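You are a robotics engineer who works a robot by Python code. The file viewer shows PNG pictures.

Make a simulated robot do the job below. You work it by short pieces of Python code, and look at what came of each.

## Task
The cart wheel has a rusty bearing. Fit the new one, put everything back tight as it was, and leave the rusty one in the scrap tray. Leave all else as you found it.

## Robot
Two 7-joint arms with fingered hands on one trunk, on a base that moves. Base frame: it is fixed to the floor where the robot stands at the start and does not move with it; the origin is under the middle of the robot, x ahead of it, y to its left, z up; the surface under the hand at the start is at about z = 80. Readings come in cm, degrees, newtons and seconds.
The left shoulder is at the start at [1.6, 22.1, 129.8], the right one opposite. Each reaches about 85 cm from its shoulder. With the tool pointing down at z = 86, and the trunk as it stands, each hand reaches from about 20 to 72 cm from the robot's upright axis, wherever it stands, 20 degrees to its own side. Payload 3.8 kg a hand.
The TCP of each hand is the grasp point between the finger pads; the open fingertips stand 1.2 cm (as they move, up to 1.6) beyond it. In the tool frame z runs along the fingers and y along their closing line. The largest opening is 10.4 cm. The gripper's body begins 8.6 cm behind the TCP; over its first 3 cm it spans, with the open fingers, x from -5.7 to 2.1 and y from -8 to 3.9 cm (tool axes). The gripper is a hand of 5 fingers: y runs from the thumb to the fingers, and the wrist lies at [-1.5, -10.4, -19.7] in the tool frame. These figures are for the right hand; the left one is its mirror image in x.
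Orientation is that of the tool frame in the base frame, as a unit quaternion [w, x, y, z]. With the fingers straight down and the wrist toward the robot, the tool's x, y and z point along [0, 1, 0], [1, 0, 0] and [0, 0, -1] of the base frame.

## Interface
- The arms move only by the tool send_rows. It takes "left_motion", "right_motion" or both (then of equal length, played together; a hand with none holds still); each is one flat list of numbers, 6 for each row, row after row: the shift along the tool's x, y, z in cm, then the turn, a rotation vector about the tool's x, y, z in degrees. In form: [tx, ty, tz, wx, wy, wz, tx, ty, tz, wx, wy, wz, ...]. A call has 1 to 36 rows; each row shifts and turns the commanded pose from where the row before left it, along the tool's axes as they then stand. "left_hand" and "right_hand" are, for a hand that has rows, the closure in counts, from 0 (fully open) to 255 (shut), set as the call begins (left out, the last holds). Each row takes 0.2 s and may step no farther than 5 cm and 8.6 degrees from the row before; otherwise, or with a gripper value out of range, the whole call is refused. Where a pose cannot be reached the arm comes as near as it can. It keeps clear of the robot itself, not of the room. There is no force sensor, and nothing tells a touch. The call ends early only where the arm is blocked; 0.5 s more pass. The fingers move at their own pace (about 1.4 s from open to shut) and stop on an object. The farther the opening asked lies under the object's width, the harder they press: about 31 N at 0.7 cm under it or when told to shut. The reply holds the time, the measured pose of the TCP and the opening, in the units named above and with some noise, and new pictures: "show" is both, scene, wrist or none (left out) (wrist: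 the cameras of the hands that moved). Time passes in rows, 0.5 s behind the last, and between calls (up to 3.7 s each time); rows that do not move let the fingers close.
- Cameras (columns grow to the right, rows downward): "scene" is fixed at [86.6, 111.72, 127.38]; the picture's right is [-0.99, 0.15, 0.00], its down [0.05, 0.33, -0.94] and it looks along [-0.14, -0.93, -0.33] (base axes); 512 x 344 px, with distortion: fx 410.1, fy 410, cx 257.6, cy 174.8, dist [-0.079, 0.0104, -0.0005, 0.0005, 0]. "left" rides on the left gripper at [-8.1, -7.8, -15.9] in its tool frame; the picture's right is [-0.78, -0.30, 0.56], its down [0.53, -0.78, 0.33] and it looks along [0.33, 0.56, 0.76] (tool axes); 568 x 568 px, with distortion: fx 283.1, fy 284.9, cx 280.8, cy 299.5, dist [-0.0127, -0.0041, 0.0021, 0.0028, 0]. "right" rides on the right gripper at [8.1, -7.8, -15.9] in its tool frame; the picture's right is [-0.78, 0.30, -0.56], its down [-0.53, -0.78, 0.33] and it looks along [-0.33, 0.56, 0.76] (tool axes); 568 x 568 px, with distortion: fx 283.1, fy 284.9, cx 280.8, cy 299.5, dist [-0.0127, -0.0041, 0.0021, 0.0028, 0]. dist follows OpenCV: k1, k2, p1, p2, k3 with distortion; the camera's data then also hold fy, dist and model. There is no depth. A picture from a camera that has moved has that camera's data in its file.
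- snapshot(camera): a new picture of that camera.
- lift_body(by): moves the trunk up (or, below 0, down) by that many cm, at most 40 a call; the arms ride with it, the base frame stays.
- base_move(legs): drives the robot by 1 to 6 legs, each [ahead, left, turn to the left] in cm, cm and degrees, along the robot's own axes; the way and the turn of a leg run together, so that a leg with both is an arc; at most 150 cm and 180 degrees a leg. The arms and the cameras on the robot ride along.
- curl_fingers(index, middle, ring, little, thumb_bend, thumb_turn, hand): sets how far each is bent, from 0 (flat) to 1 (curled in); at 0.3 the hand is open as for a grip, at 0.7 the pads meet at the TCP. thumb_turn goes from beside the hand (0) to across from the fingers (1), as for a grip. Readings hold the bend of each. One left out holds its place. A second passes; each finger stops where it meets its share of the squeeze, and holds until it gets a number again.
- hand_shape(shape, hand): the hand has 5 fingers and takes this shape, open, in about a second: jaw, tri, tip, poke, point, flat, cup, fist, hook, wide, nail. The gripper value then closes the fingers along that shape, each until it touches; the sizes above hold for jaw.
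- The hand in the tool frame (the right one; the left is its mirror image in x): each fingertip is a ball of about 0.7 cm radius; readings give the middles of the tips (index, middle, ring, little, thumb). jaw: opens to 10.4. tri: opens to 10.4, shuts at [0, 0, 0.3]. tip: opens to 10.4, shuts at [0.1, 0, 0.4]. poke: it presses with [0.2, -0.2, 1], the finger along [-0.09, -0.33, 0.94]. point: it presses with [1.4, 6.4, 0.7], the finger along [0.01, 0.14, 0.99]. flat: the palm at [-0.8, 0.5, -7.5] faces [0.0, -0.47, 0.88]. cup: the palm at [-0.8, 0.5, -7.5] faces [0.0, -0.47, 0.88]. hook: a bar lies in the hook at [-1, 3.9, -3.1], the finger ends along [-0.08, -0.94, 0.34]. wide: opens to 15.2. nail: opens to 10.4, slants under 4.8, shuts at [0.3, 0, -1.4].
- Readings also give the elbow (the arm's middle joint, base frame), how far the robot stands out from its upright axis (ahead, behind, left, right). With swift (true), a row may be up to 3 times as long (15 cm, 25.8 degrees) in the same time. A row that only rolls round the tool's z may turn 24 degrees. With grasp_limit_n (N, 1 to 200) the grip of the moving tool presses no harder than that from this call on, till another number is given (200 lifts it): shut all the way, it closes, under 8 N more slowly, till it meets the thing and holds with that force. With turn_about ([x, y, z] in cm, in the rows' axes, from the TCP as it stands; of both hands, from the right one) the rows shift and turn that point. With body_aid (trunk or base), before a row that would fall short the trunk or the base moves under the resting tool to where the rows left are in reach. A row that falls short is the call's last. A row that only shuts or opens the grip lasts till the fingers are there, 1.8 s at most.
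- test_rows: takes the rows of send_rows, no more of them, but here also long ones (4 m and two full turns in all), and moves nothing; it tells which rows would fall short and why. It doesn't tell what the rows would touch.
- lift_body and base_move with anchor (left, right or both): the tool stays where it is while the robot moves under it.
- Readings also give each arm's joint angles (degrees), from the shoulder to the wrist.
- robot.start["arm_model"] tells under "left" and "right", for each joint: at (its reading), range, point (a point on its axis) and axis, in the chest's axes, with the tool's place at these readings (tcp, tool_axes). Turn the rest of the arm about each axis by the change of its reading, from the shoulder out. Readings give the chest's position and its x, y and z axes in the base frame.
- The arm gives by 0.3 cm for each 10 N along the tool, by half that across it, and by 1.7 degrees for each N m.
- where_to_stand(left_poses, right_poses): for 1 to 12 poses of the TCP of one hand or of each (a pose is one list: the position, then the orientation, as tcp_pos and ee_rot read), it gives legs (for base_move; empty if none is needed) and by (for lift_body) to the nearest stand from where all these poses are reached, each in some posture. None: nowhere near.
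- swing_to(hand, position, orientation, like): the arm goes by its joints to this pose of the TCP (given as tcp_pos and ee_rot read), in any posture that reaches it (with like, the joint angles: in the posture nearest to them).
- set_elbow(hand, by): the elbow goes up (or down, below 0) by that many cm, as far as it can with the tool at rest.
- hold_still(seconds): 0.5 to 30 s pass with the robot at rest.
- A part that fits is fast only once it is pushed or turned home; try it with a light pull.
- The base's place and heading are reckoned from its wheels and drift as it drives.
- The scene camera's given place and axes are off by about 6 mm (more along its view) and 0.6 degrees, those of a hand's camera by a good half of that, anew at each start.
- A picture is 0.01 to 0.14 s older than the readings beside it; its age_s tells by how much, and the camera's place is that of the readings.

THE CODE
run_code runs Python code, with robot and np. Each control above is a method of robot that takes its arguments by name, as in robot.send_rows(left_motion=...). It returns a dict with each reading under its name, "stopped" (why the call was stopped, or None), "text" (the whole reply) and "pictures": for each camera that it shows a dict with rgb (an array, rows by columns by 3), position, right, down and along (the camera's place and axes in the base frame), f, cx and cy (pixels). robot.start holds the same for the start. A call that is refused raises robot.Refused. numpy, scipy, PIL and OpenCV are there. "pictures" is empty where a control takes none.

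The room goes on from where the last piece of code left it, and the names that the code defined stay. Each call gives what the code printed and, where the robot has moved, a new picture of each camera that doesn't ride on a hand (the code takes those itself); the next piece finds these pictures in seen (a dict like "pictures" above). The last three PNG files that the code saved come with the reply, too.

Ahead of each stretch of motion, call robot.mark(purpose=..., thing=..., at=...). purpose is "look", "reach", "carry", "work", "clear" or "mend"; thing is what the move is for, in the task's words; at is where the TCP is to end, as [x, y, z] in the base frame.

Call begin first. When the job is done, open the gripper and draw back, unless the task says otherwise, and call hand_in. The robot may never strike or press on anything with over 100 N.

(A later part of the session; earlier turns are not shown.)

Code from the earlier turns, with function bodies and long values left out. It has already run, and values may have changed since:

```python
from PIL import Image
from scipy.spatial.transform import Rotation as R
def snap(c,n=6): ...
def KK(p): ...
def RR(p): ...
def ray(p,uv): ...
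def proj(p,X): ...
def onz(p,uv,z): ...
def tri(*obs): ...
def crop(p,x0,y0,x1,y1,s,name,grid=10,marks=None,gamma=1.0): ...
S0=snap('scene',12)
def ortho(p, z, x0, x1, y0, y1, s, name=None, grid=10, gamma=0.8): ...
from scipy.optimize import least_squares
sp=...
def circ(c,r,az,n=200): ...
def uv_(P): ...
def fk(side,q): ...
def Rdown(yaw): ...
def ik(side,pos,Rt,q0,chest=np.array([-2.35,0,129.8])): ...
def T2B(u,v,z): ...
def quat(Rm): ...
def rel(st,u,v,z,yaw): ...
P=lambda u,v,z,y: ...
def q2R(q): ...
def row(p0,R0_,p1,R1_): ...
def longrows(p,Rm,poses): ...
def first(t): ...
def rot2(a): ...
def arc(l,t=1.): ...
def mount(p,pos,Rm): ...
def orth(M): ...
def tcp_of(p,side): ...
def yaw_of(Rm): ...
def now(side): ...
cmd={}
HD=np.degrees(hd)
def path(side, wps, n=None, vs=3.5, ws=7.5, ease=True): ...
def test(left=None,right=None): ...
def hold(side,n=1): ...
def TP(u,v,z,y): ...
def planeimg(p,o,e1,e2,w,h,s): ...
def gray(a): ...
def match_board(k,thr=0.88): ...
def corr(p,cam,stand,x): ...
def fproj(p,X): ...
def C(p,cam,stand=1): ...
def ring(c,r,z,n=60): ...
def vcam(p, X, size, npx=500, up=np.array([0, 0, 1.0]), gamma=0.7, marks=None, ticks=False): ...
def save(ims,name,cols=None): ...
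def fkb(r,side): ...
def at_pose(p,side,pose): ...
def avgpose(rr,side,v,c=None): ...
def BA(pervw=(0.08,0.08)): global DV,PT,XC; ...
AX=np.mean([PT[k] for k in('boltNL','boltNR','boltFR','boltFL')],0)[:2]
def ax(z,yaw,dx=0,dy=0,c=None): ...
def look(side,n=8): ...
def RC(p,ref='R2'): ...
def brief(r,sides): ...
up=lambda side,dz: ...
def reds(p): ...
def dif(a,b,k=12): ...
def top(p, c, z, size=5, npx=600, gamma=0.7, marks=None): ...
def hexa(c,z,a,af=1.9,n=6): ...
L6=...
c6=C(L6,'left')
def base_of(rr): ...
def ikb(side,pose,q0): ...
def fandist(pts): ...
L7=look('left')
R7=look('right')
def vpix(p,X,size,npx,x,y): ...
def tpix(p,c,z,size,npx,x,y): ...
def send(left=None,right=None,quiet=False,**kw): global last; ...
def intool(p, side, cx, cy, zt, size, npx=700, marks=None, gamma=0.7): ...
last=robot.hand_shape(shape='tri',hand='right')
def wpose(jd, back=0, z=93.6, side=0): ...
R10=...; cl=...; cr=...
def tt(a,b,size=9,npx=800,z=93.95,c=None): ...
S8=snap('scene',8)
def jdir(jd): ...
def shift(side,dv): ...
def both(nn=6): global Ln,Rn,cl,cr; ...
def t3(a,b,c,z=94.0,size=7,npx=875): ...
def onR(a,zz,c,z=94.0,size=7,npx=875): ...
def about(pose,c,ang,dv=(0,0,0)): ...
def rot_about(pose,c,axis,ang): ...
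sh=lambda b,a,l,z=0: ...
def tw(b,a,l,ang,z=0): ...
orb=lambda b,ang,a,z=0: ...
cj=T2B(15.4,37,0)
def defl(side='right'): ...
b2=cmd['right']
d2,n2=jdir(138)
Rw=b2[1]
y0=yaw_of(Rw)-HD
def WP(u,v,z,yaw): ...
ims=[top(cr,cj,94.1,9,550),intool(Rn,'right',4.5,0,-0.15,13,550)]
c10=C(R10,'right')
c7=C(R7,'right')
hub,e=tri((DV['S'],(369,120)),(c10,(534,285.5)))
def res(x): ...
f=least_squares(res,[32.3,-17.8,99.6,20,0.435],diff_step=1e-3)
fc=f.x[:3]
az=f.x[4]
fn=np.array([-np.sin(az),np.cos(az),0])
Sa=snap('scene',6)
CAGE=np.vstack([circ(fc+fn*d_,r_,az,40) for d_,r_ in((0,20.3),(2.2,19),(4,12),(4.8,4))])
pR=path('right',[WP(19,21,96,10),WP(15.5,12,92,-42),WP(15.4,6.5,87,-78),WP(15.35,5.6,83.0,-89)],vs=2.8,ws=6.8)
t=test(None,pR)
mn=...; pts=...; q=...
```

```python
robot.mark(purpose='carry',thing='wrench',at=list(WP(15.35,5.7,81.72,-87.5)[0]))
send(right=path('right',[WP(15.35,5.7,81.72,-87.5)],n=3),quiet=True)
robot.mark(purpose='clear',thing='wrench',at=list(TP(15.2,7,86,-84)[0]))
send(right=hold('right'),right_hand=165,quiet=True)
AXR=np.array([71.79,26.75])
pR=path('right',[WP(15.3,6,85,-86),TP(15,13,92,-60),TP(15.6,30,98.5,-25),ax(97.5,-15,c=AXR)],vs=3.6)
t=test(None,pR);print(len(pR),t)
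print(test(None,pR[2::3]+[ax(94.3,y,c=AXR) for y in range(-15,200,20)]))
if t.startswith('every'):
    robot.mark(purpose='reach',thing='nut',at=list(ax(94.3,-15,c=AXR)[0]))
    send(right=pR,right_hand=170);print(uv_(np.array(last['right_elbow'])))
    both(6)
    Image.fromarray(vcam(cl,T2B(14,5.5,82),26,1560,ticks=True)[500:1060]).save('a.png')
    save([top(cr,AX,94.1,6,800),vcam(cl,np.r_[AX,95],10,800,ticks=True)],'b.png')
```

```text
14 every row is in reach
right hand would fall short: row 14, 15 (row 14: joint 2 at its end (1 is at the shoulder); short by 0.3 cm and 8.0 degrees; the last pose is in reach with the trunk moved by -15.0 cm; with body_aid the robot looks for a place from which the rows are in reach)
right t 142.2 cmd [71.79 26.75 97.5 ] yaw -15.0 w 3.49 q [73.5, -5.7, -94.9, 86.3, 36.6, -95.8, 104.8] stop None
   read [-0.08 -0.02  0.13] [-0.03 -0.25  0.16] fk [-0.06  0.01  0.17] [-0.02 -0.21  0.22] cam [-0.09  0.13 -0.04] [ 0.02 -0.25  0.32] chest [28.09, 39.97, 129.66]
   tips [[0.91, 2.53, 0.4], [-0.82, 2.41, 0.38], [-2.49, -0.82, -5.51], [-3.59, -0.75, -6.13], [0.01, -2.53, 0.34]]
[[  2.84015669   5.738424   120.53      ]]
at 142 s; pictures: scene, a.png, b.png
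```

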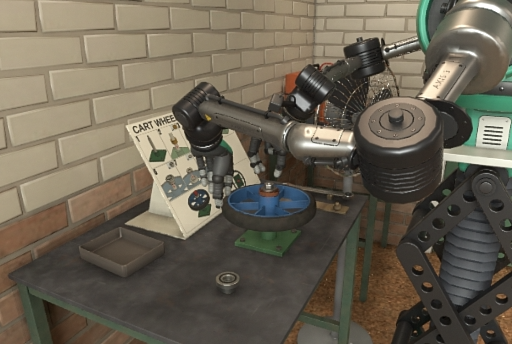

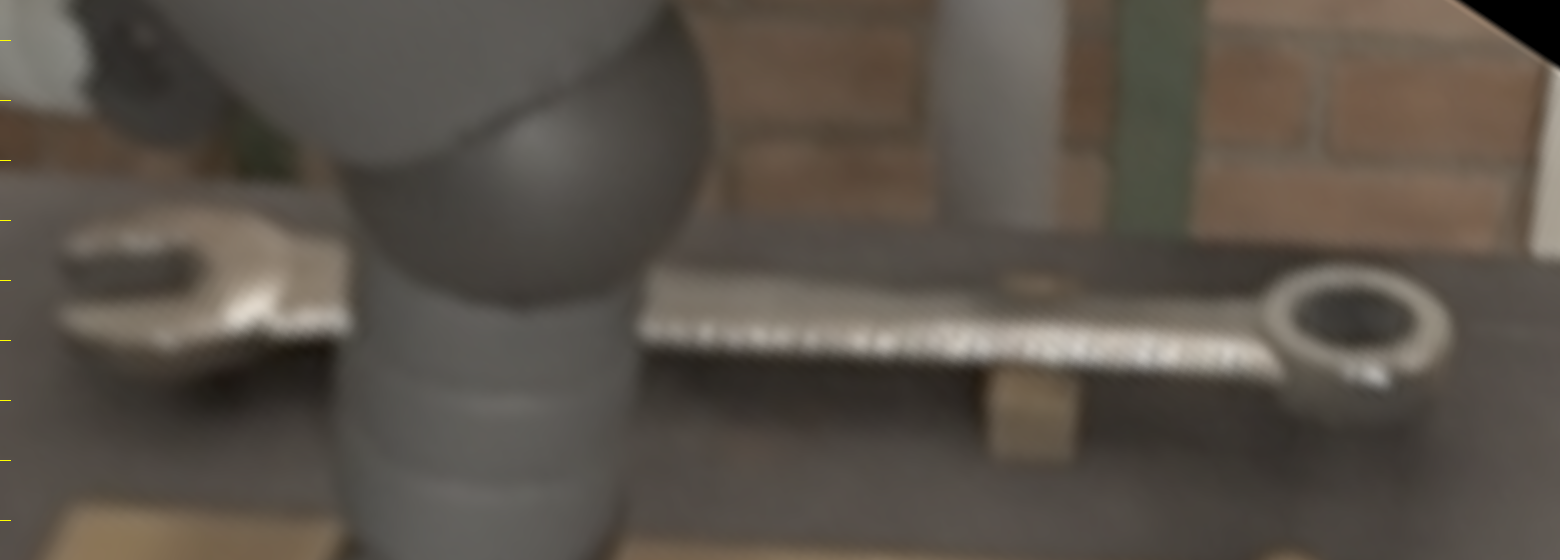

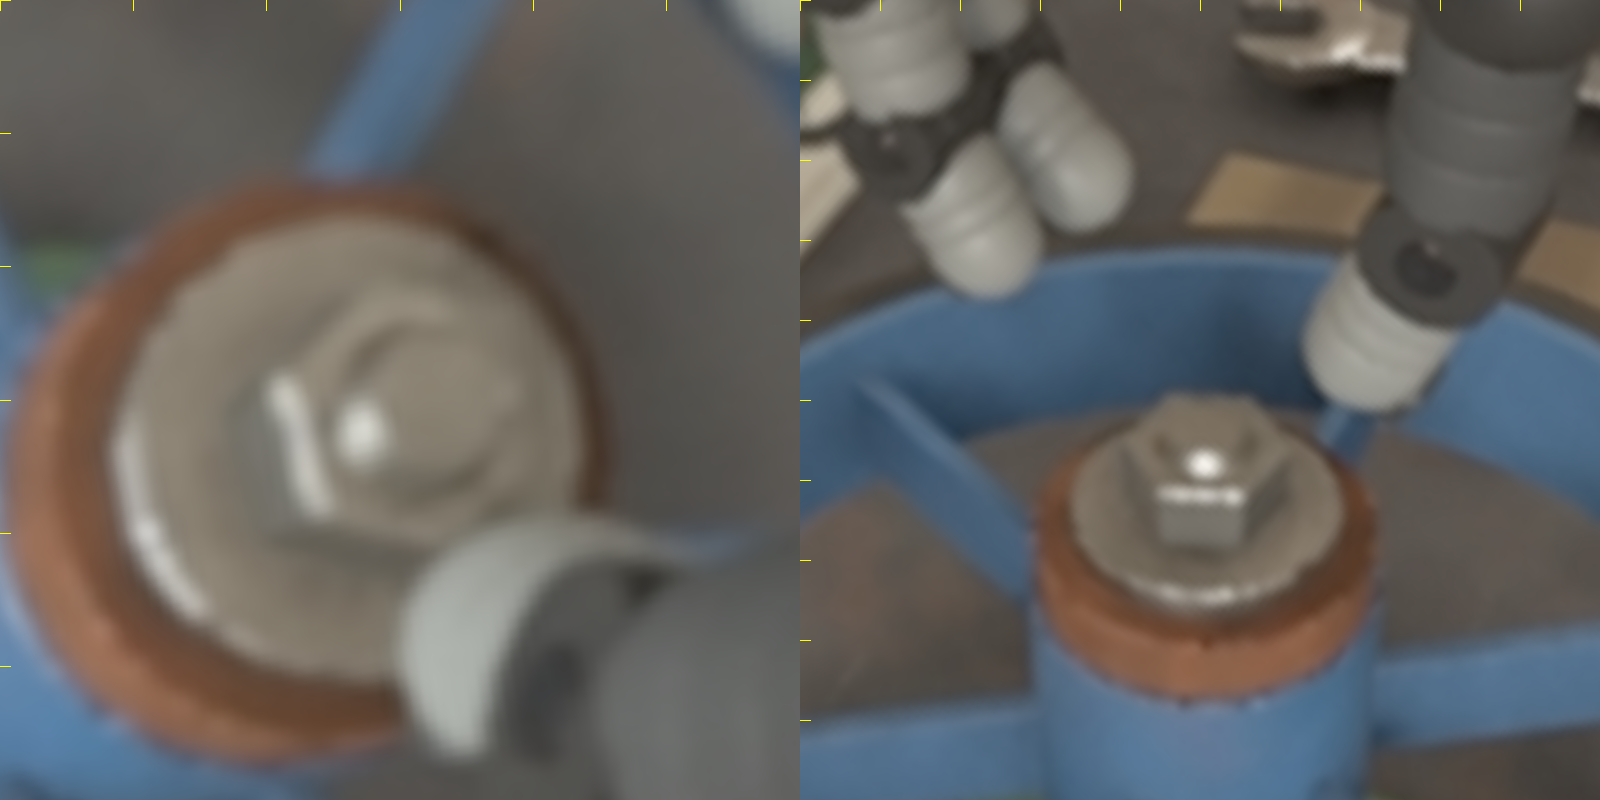

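```python
def toolcam(p,side): return corr(at_pose(p,side,(np.zeros(3),np.eye(3))),side,1,XC)
uvn=tpix(cr,AX,94.1,6,800,415,413);qn=onz(toolcam(Rn,'right'),uvn,3.45);print(qn)
AXR=(cmd['right'][0]+cmd['right'][1]@qn)[:2];print(AXR)
print(test(None,[ax(94.3,y,c=AXR) for y in list(range(-15,151,15))+list(range(135,-31,-15))]))
send(right=path('right',[ax(94.3,-15,c=AXR)],vs=1.3),right_hand=175,grasp_limit_n=7)
both(4);ims=[intool(Rn,'right',0,0,0.2,7,700),vcam(cl,np.r_[AX,94],7,700,ticks=True)]
send(right=hold('right'),right_hand=225,grasp_limit_n=7)
both(4);ims+=[intool(Rn,'right',0,0,0.2,7,700),vcam(cl,np.r_[AX,94],7,700,ticks=True)]
save(ims,'a.png',2)
```

```text
[-0.16112643 -0.03891438  3.45      ]
[71.64246852 26.67443205]
every row is in reach
right t 143.5 cmd [71.64 26.67 94.3 ] yaw -15.0 w 3.36 q [66.5, -5.3, -93.8, 84.3, 29.4, -95.0, 102.6] stop None
   read [-0.24  0.03  0.03] [0.   0.   0.26] fk [-0.08 -0.05  0.13] [-0.13 -0.02  0.28] cam [-0.23  0.06 -0.06] [-0.02  0.01  0.34] chest [28.23, 39.99, 129.73]
   tips [[0.87, 2.33, 0.36], [-0.82, 2.41, 0.38], [-2.46, -0.79, -5.47], [-3.69, -0.81, -6.18], [0.02, -2.42, 0.23]]
right t 145.5 cmd [71.64 26.67 94.3 ] yaw -15.0 w 2.35 q [66.5, -5.3, -93.8, 84.3, 29.4, -95.0, 102.7] stop None
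   read [-0.24  0.03  0.07] [0.   0.   0.26] fk [-0.09 -0.03  0.14] [-0.1  -0.09  0.2 ] cam [-0.24  0.06 -0.02] [-0.07 -0.06  0.32] chest [28.2, 40.01, 129.73]
   tips [[0.83, 1.66, 0.34], [-0.82, 1.92, 0.33], [-2.5, -0.5, -6.55], [-3.75, -0.59, -6.99], [-0.01, -1.76, 0.24]]
at 146 s; pictures: scene, a.png
```

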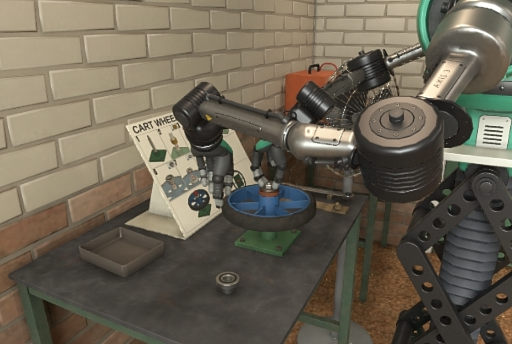

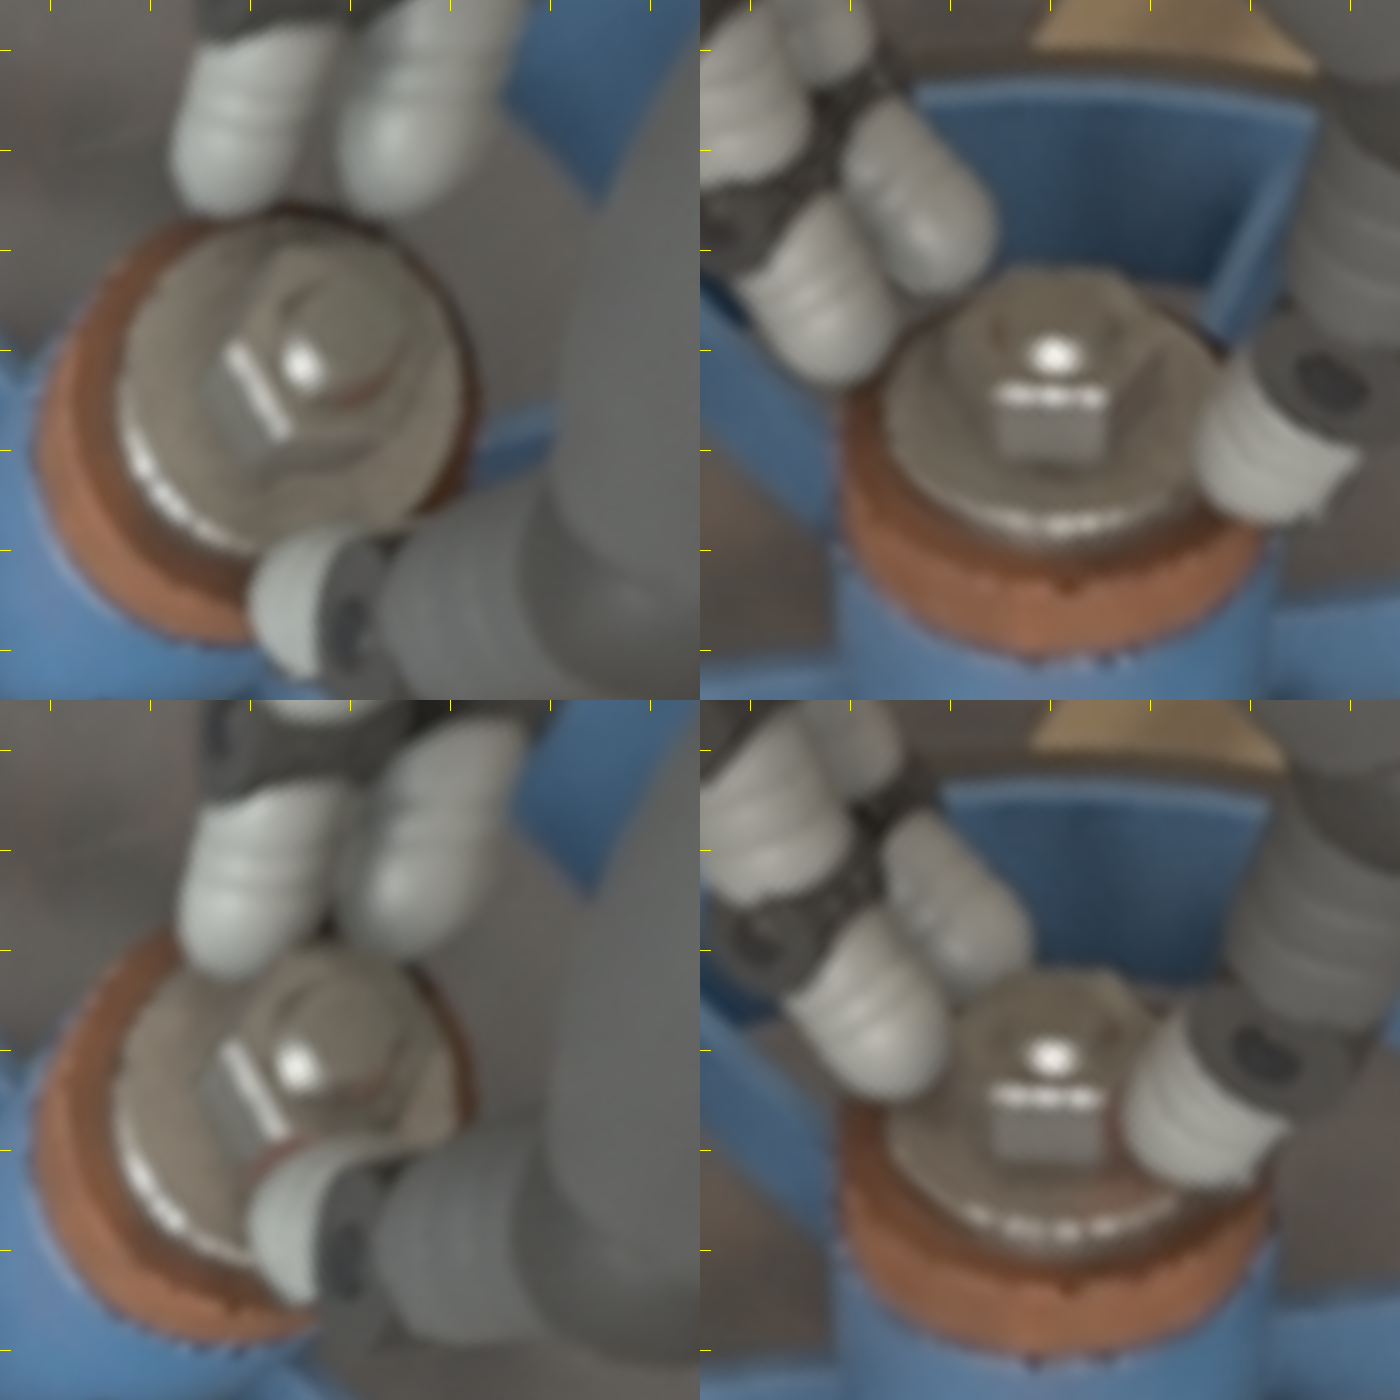

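```python
send(right=hold('right'),right_hand=222,grasp_limit_n=9)
both(3);ims=[intool(Rn,'right',0,0,0.2,7,600),vcam(cl,np.r_[AX,94],7,600,ticks=True)]
def roll(y0,y1,z0,z1=None,step=23):
    n=int(np.ceil(abs(y1-y0)/step));z1=z0 if z1 is None else z1
    return [ax(z0+(z1-z0)*t,y0+(y1-y0)*t,c=AXR) for t in np.linspace(0,1,n+1)[1:]]
robot.mark(purpose='work',thing='nut',at=list(cmd['right'][0]))
send(right=roll(-15,60,94.3,step=19))
both(3);ims+=[intool(Rn,'right',0,0,0.2,7,600),vcam(cl,np.r_[AX,94],7,600,ticks=True)]
save(ims,'a.png',2)
```

```text
right t 146.2 cmd [71.64 26.67 94.3 ] yaw -15.0 w 2.26 q [66.5, -5.3, -93.7, 84.3, 29.4, -95.0, 102.6] stop None
   read [-0.26  0.04  0.07] [0.   0.   0.26] fk [-0.07 -0.03  0.19] [-0.06 -0.09  0.24] cam [-0.25  0.07 -0.02] [-0.02 -0.01  0.32] chest [28.2, 40.0, 129.73]
   tips [[0.89, 1.61, 0.33], [-0.92, 1.88, 0.46], [-2.5, -0.5, -6.55], [-3.7, -0.52, -7.09], [-0.05, -1.6, 0.25]]
right t 147.4 cmd [71.64 26.67 94.3 ] yaw 60.0 w 2.25 q [74.1, 12.9, -97.0, 92.1, 56.5, -45.9, 26.4] stop None
   read [-0.05 -0.03  0.09] [-0.22 -0.13  0.03] fk [ 0.   -0.07  0.18] [-0.33 -0.13  0.06] cam [-0.35 -0.07 -0.08] [-0.33 -0.01  0.1 ] chest [28.27, 39.94, 129.74]
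   tips [[0.87, 1.67, 0.29], [-0.86, 1.91, 0.41], [-2.5, -0.5, -6.55], [-3.7, -0.52, -7.09], [-0.05, -1.6, 0.25]]
at 147 s; pictures: scene, a.png
```

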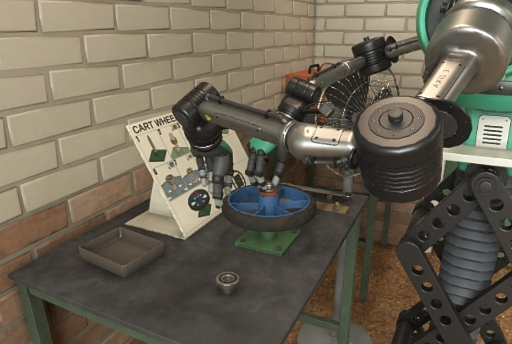

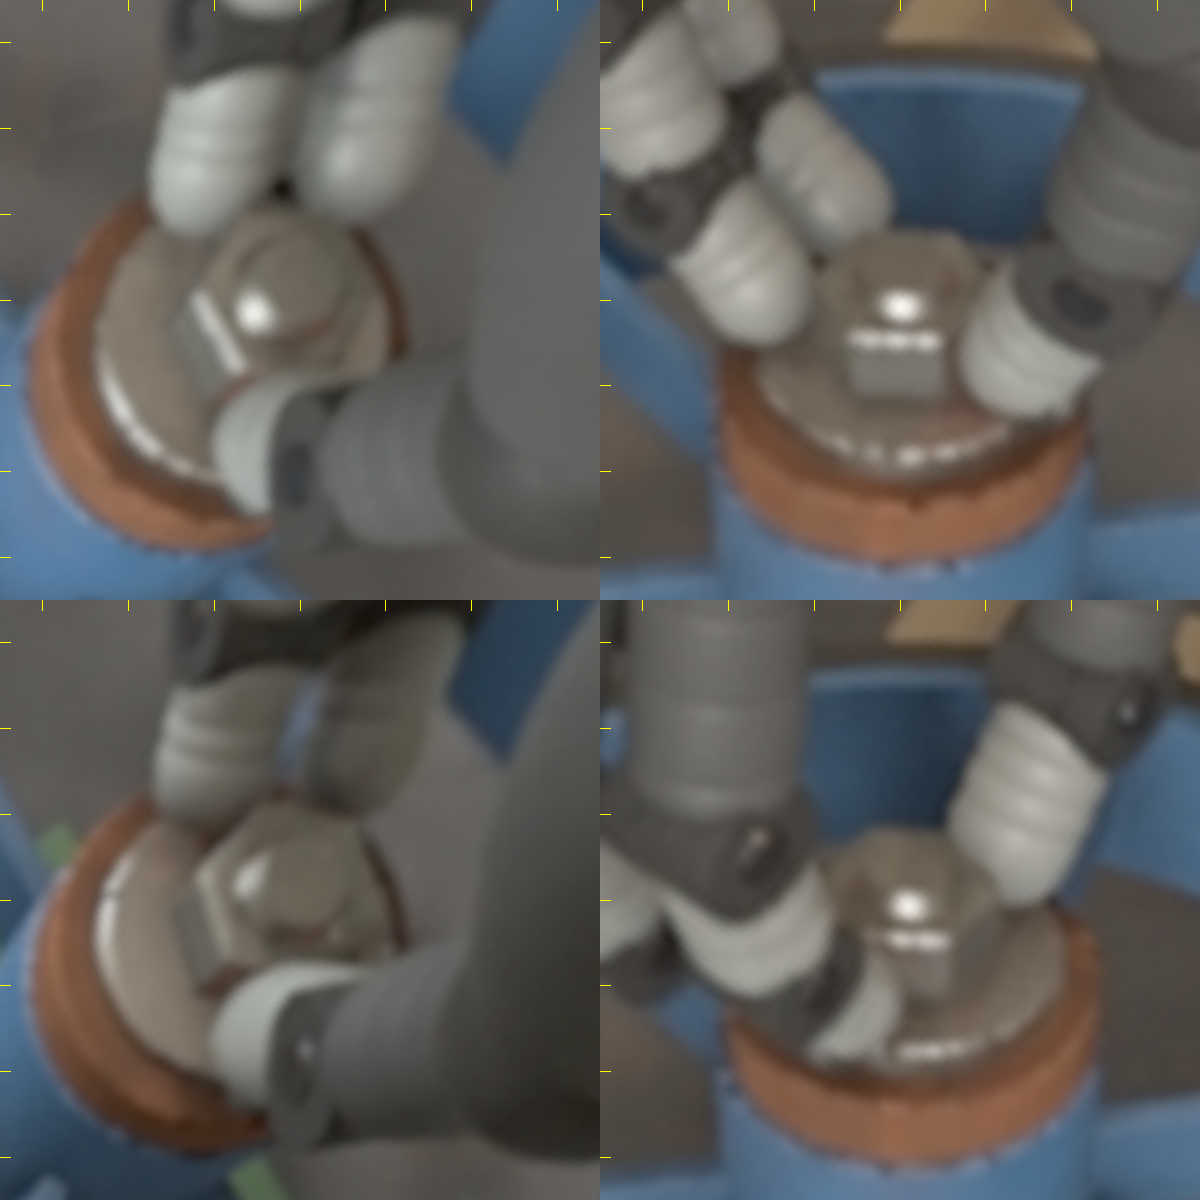

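```python
def nutpic(nn=3):
    Ln=snap('left',nn);return C(L7|{'rgbf':Ln['rgbf']},'left')
OPEN=182
def stroke(z0,z1,ya=-30,yb=150,close=222,force=9):
    # from yb, open, back to ya, pinch, turn to yb
    send(right=hold('right'),right_hand=OPEN,quiet=True)
    send(right=roll(yb,ya,cmd['right'][0][2],z0),quiet=True);ok=not last['stopped']
    pic=nutpic()
    send(right=hold('right'),right_hand=close,grasp_limit_n=force,quiet=True);w0=last['right_grip_width']
    if ok: send(right=roll(ya,yb,z0,z1),quiet=True)
    print('t',last['time_s'],'w',w0,last['right_grip_width'],defl(),[t[1] for t in np.array(last['right_fingertips'])[[0,1,4]].tolist()],last['right_joint angles'],uv_(np.array(last['right_elbow'])).round(0))
    return pic
send(right=roll(60,150,94.3))
pics=[nutpic()]
pics.append(stroke(94.3,94.35));pics.append(stroke(94.35,94.42));pics.append(nutpic())
save([vcam(p,np.r_[AX,94],6,450,ticks=True) for p in pics],'a.png')
```

```text
right t 149.1 cmd [71.64 26.67 94.3 ] yaw 150.0 w 1.86 q [72.8, -18.5, -86.6, 29.2, 108.9, -89.9, -108.1] stop None
   read [-0.13  0.02  0.22] [0.11 0.03 0.43] fk [-0.24 -0.03  0.04] [ 0.14 -0.12  0.46] cam [-0.22 -0.21  0.11] [ 0.1  -0.09  0.61] chest [27.96, 39.98, 129.42]
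   tips [[0.78, 1.3, 0.39], [-0.91, 1.46, 0.28], [-2.5, -0.5, -6.55], [-3.7, -0.52, -7.09], [0.36, -1.44, 0.26]]
t 156.3 w 2.26 2.08 (array([ 0.12,  0.06, -0.05]), array([-0.03, -0.36, -0.31])) [1.5, 1.77, -1.66] [72.5, -17.9, -86.3, 30.3, 108.6, -89.5, -107.7] [[  1.  12. 121.]]
t 163.7 w 2.04 1.91 (array([ 0.23, -0.03, -0.04]), array([-0.25, -0.06, -0.12])) [1.28, 1.39, -1.44] [72.5, -18.2, -85.7, 29.6, 108.2, -90.0, -107.6] [[  1.  12. 121.]]
at 164 s; pictures: scene, a.png
```

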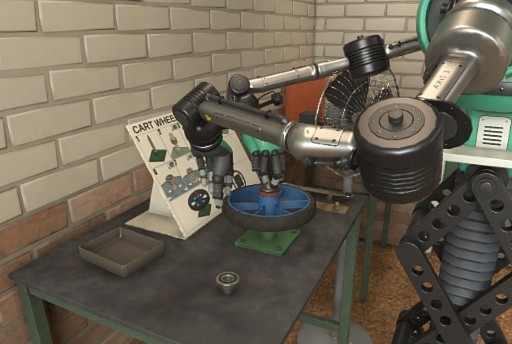

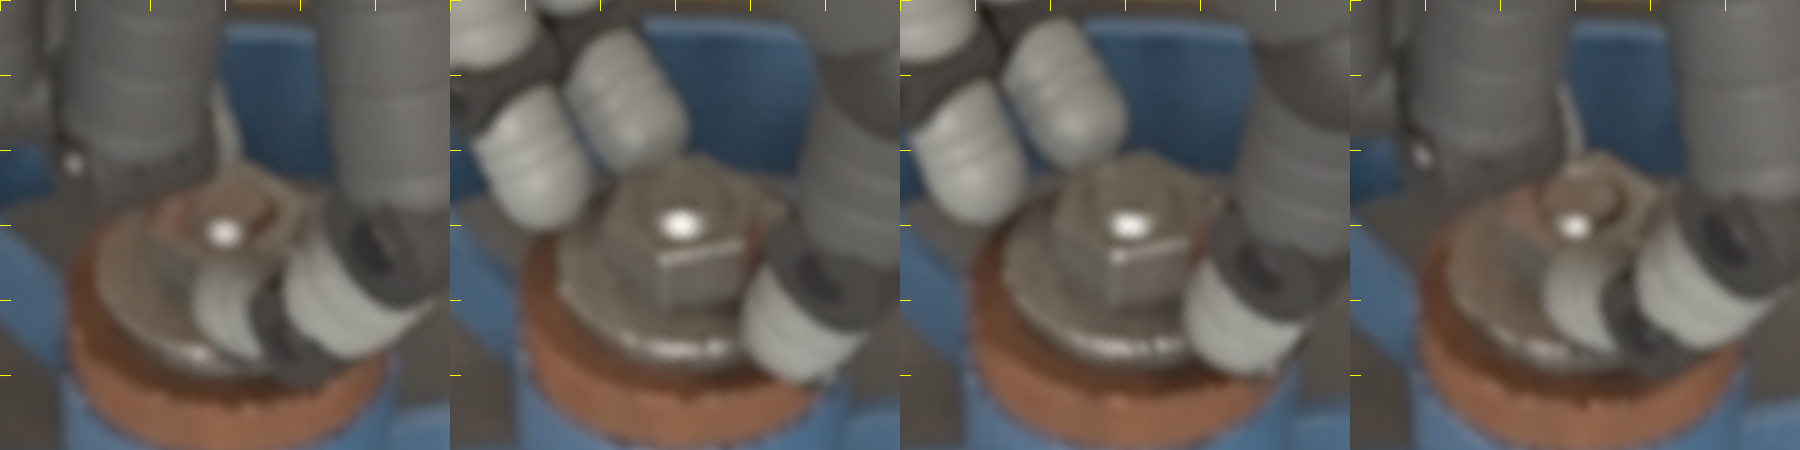

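```python
send(right=hold('right'),right_hand=OPEN,quiet=True)
send(right=roll(150,-30,94.42,94.42),quiet=True)
both(10)
save([vcam(C(L7,'left'),np.r_[AX,93.7],4.5,600,ticks=True,gamma=0.6),vcam(pics[1],np.r_[AX,93.7],4.5,600,ticks=True,gamma=0.6),vcam(cl,np.r_[AX,93.7],4.5,600,ticks=True,gamma=0.6)],'a.png')
Sa=snap('scene',16);cs=DV['S']|{'rgbf':Sa['rgbf']}
save([intool(Rn,'right',0,0,0.2,6,600,gamma=0.6),vcam(cs,np.r_[AX,93.7],6,600,ticks=True),vcam(DV['S']|{'rgbf':S8['rgbf']},np.r_[AX,93.7],6,600,ticks=True)],'b.png')
```

```text
at 168 s; pictures: scene, a.png, b.png
```

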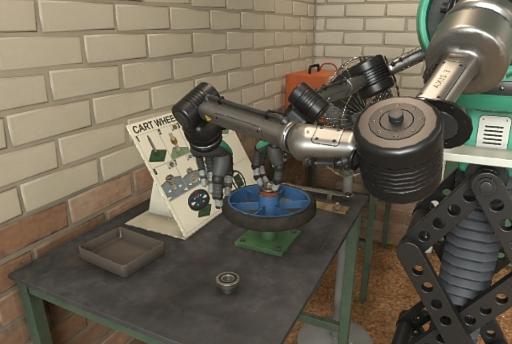

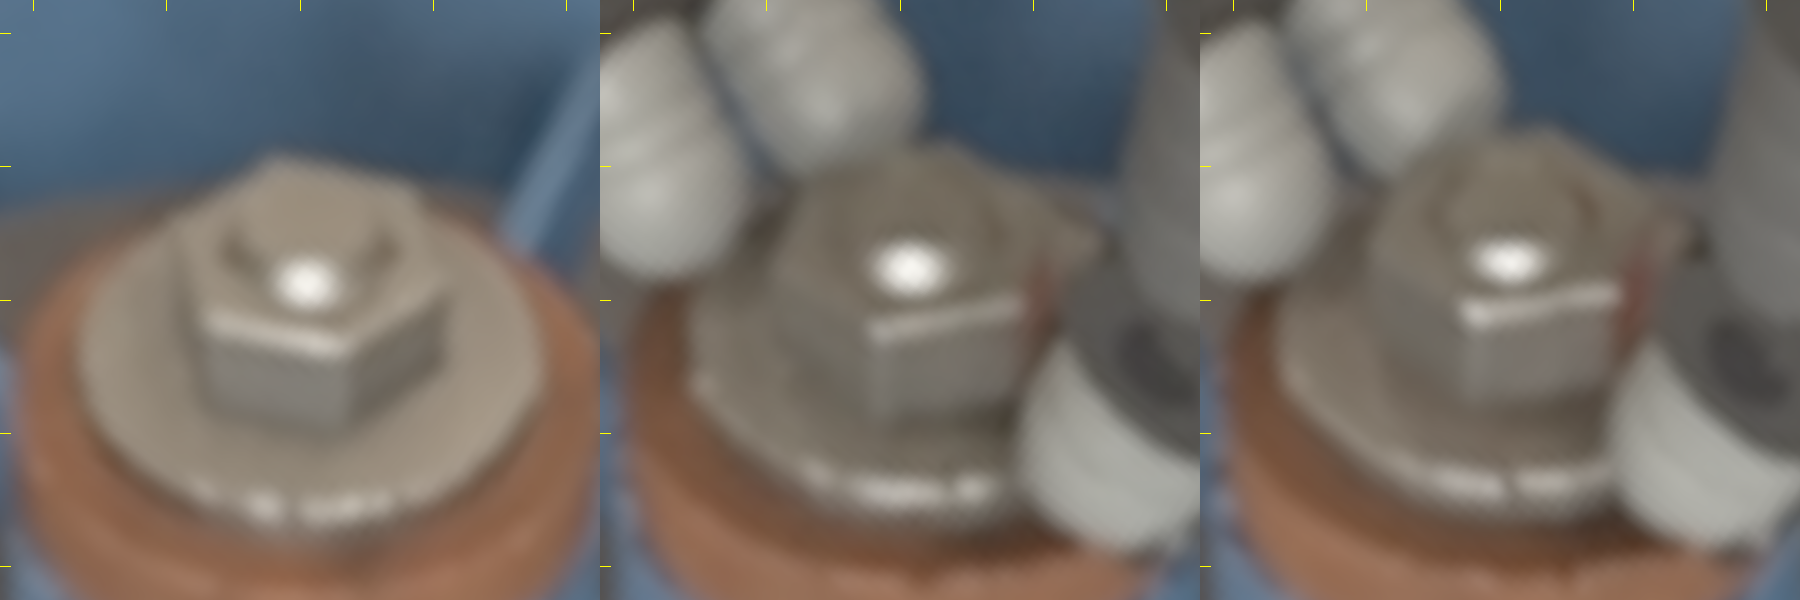

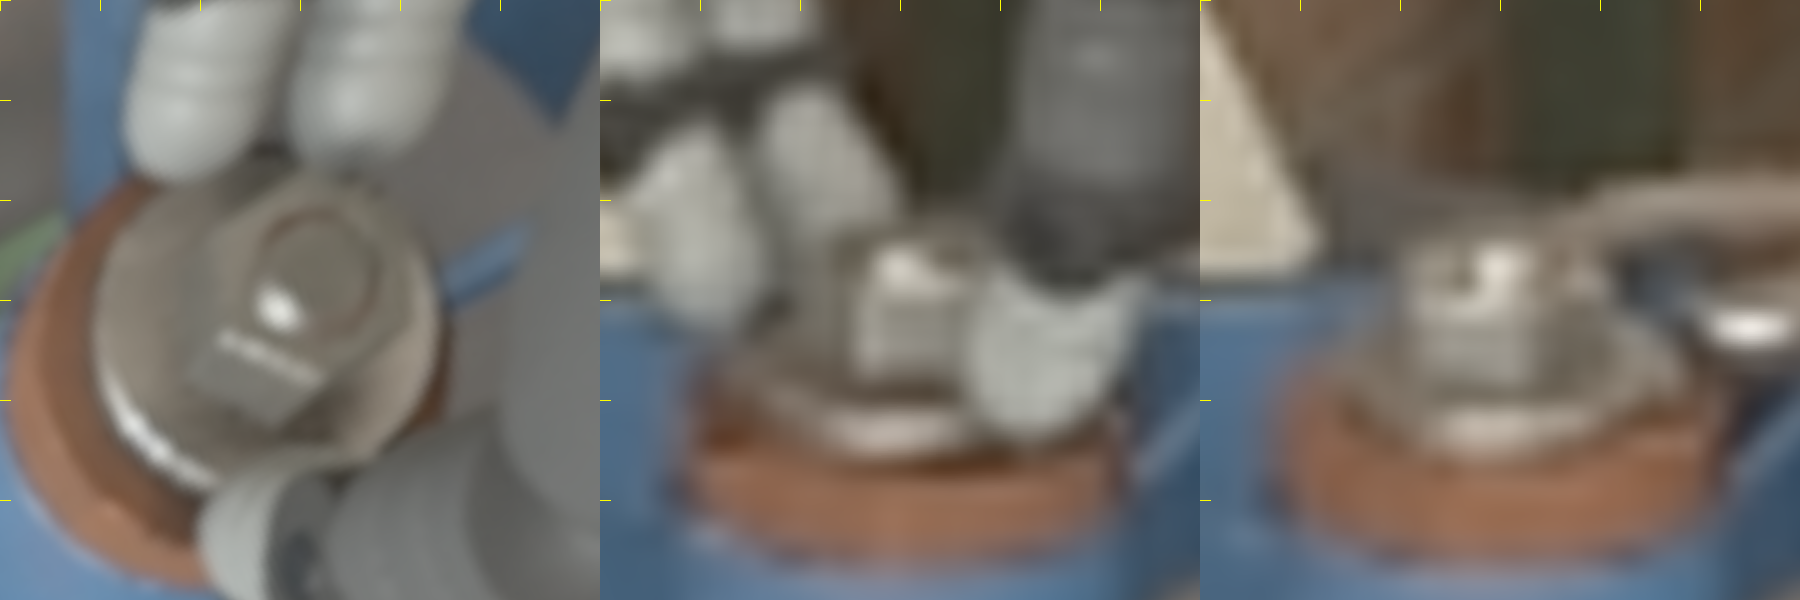

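```python
def realpose(side):
    c,Rc=cmd[side];p,Rm=now(side);pf,Rf=fkb(last,side)
    return (np.array(last[side+'_tcp_pos'])+pf+p)/3,orth(Rm+Rf+q2R(last[side+'_ee_rot'])+Rc)
def ballmarks(p,c,r=0.7,n=16):
    a=c-p['position'];a/=np.linalg.norm(a);r_=np.cross(a,[0,0,1.]);r_/=np.linalg.norm(r_);dn=np.cross(a,r_);t=np.linspace(0,2*np.pi,n,endpoint=False)
    return c+r*(np.outer(np.cos(t),r_)+np.outer(np.sin(t),dn))
pp,RRm=realpose('right');tips=np.array(last['right_fingertips'])[[0,1,4]]@RRm.T+pp;print(tips)
ims=[]
for p in(cl,cs,cr):
    M=np.vstack([ballmarks(p,t) for t in tips]+[hexa(AX,94.1,28,n=3),ring(AX,1.75,93.1,24)])
    ims.append(vcam(p,np.r_[AX,93.7],7,600,ticks=True,marks=M,gamma=0.6))
save(ims,'a.png')
```

```text
[[73.26564385 25.19675054 93.92553143]
 [71.62523631 24.45455236 93.88546957]
 [70.41646669 28.90402226 94.06984308]]
at 168 s; pictures: a.png
```

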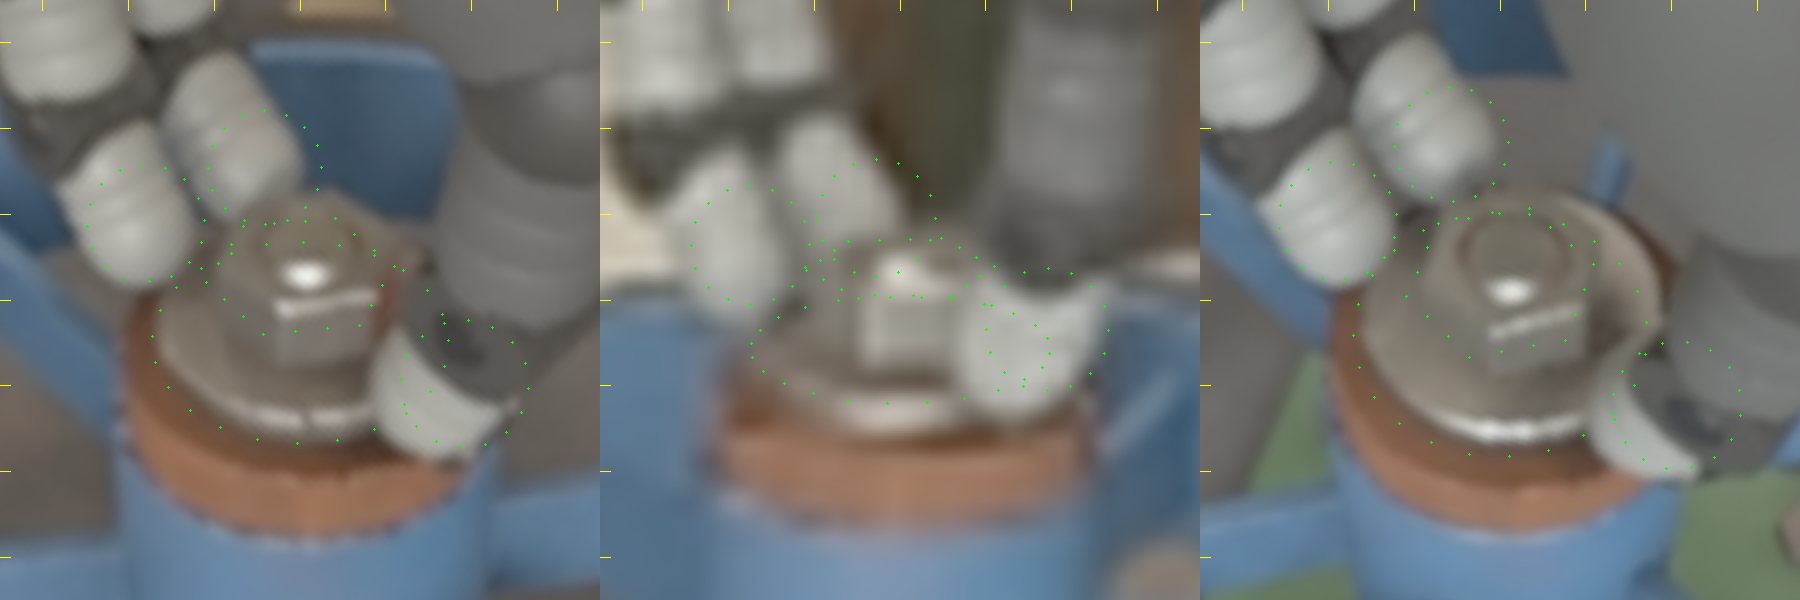

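```python
send(right=[ax(94.75,-30,c=AXR)],quiet=True)
send(right=hold('right'),right_hand=225,grasp_limit_n=14)
both(3);ims=[intool(Rn,'right',0,0,0.6,6,450,gamma=0.6),top(cl,AX,94.2,5,450,gamma=0.6)]
y=-30
for k in range(3):
    send(right=roll(y,y+20,94.75),quiet=True);y+=20;print(y,last['right_grip_width'],np.array(last['right_fingertips'])[[0,1,4]].tolist())
    both(3);ims+=[intool(Rn,'right',0,0,0.6,6,450,gamma=0.6),top(cl,AX,94.2,5,450,gamma=0.6)]
save(ims[::2]+ims[1::2],'a.png',4)
```

```text
right t 169.8 cmd [71.64 26.67 94.75] yaw -30.0 w 1.57 q [62.6, -11.1, -89.4, 76.7, 26.8, -104.0, 110.5] stop None
   read [-0.13  0.11 -0.1 ] [ 0.14 -0.09  0.18] fk [-0.16  0.12 -0.03] [ 0.03 -0.12  0.3 ] cam [-0.31  0.18 -0.2 ] [ 0.12 -0.1   0.31] chest [28.11, 39.94, 129.69]
   tips [[0.89, 1.35, 0.37], [-0.86, 1.26, 0.27], [-2.57, -0.75, -6.08], [-3.68, -0.79, -6.68], [0.12, -1.5, 0.22]]
-10 1.43 [[0.89, 1.35, 0.37], [-0.92, 1.34, 0.42], [0.12, -1.5, 0.22]]
10 1.35 [[0.93, 1.09, 0.4], [-0.92, 1.34, 0.42], [-0.07, -1.58, 0.27]]
30 1.49 [[0.93, 1.09, 0.4], [-0.92, 1.34, 0.42], [-0.07, -1.58, 0.27]]
at 172 s; pictures: scene, a.png
```

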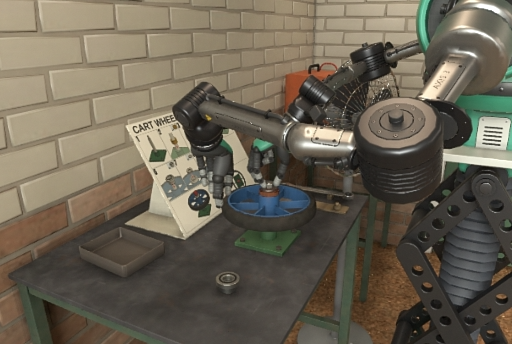

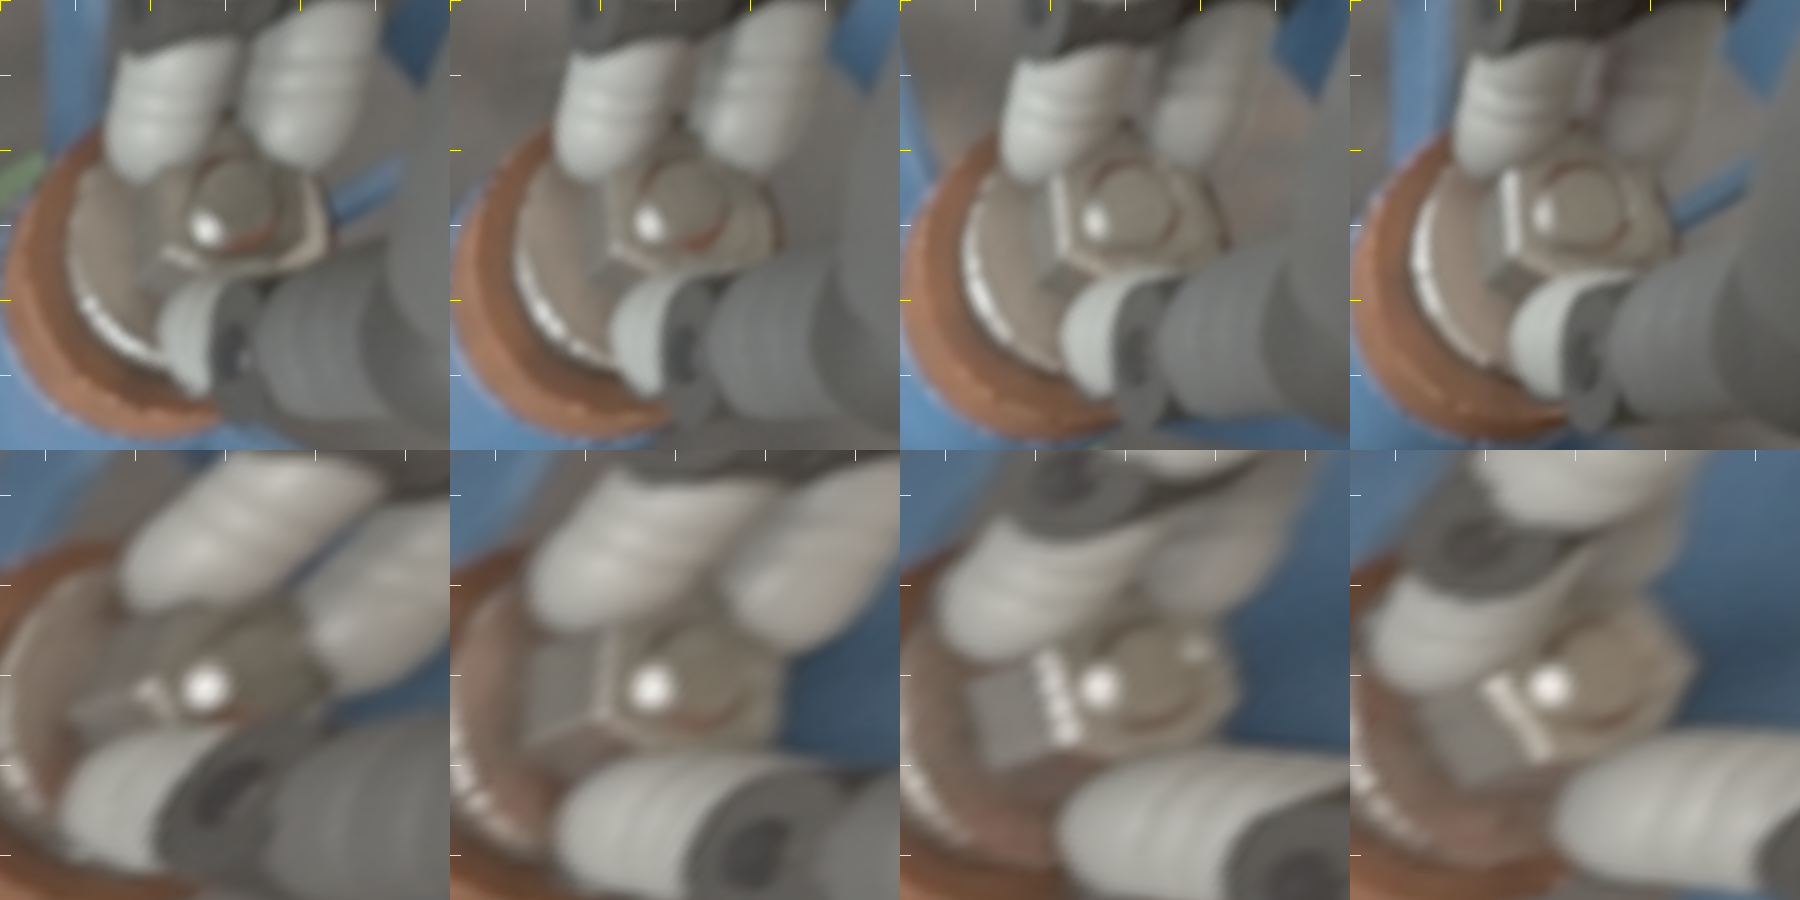

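```python
send(right=roll(30,150,94.75),quiet=True);print(last['right_grip_width'],np.array(last['right_fingertips'])[[0,1,4]].tolist())
pics2=[stroke(94.72,94.8,close=225,force=14),stroke(94.8,94.88,close=225,force=14)]
send(right=hold('right'),right_hand=OPEN,quiet=True)
send(right=roll(150,-30,94.88,94.88),quiet=True)
both(8)
save([vcam(p,np.r_[AX,93.7],4.5,600,ticks=True,gamma=0.6) for p in pics2+[cl]],'a.png')
```

```text
1.3 [[0.93, 1.09, 0.4], [-0.92, 1.34, 0.42], [-0.07, -1.58, 0.27]]
t 182.9 w 1.63 1.47 (array([ 0.22, -0.01, -0.11]), array([ 0.04, -0.33, -0.17])) [1.02, 1.28, -1.31] [73.3, -17.1, -86.8, 31.9, 109.5, -89.4, -106.6] [[  1.  12. 121.]]
t 190.9 w 1.44 1.4 (array([ 0.07,  0.08, -0.14]), array([-0.52, -0.27, -0.38])) [1.18, 1.18, -1.58] [73.3, -17.2, -86.7, 31.7, 109.9, -89.7, -106.8] [[  1.  11. 121.]]
at 195 s; pictures: scene, a.png
```

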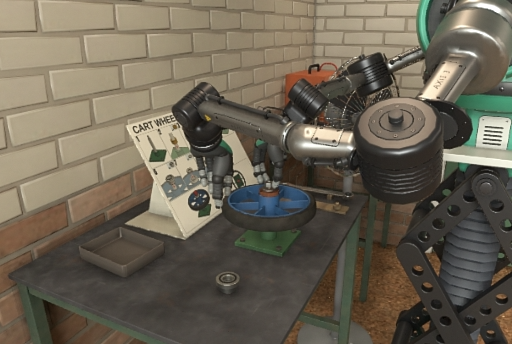

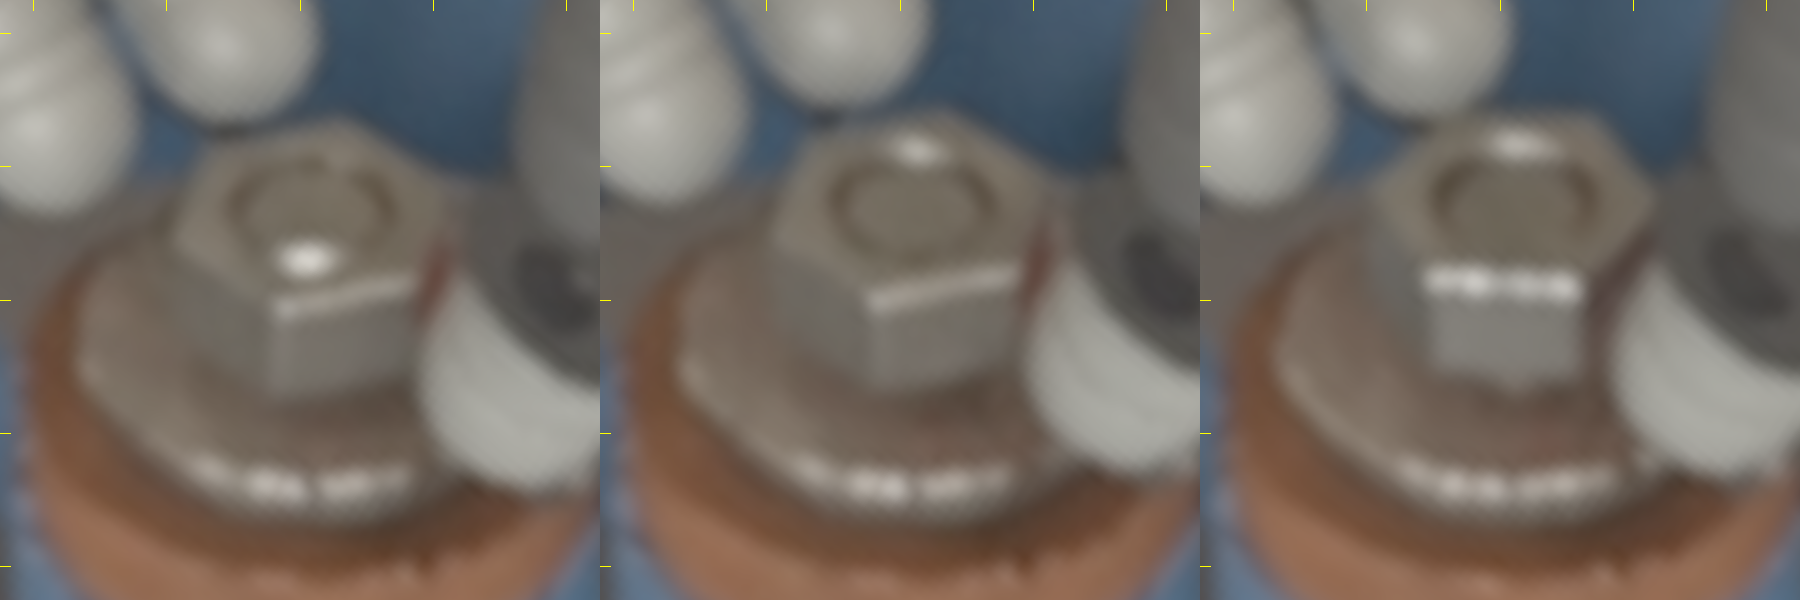

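```python
robot.mark(purpose='work',thing='nut',at=list(ax(95.1,150,c=AXR)[0]))
def fwd(z0,z1,ya=-30,yb=150,close=225,force=14):
    p=roll(ya,yb,z0,z1)
    if abs(cmd['right'][0][2]-z0)>0.02: send(right=[ax(z0,ya,c=AXR)],quiet=True)
    send(right=hold('right'),right_hand=close,grasp_limit_n=force,quiet=True);w0=last['right_grip_width']
    send(right=roll(ya,yb,z0,z1),quiet=True)
    print('t',last['time_s'],'w',w0,last['right_grip_width'],defl(),np.array(last['right_fingertips'])[[0,1,4],1].tolist())
def back(z,ya=150,yb=-30):
    send(right=hold('right'),right_hand=OPEN,quiet=True)
    send(right=roll(ya,yb,cmd['right'][0][2],z),quiet=True)
pics3=[]
zs=[94.8,94.8,94.8,94.85,94.93,95.02,95.1]
for i in range(6):
    fwd(zs[i],zs[i]+0.08)
    if last['stopped']:break
    back(zs[i+1]);pics3.append(nutpic(2))
save([vcam(p,np.r_[AX,93.9],4.5,600,ticks=True,gamma=0.6) for p in pics3],'a.png',3)
```

```text
t 199.1 w 1.42 1.36 (array([ 0.06,  0.13, -0.12]), array([-0.37, -0.15, -0.25])) [1.24, 0.94, -1.52]
t 206.7 w 1.33 1.31 (array([ 0.15,  0.27, -0.15]), array([-0.57, -0.11, -0.59])) [1.14, 1.14, -1.69]
t 214.7 w 1.51 1.4 (array([ 0.04,  0.09, -0.12]), array([-0.24, -0.24, -0.36])) [1.26, 1.14, -1.54]
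t 222.4 w 1.42 1.3 (array([ 0.05,  0.15, -0.16]), array([-0.27, -0.56, -0.35])) [1.42, 1.23, -1.55]
t 230.3 w 1.49 1.28 (array([ 0.13,  0.13, -0.17]), array([-0.35, -0.51, -0.48])) [1.3, 1.06, -1.51]
t 237.8 w 1.57 1.37 (array([ 0.14,  0.19, -0.18]), array([-0.39, -0.21, -0.57])) [1.35, 1.09, -1.56]
at 242 s; pictures: scene, a.png
```

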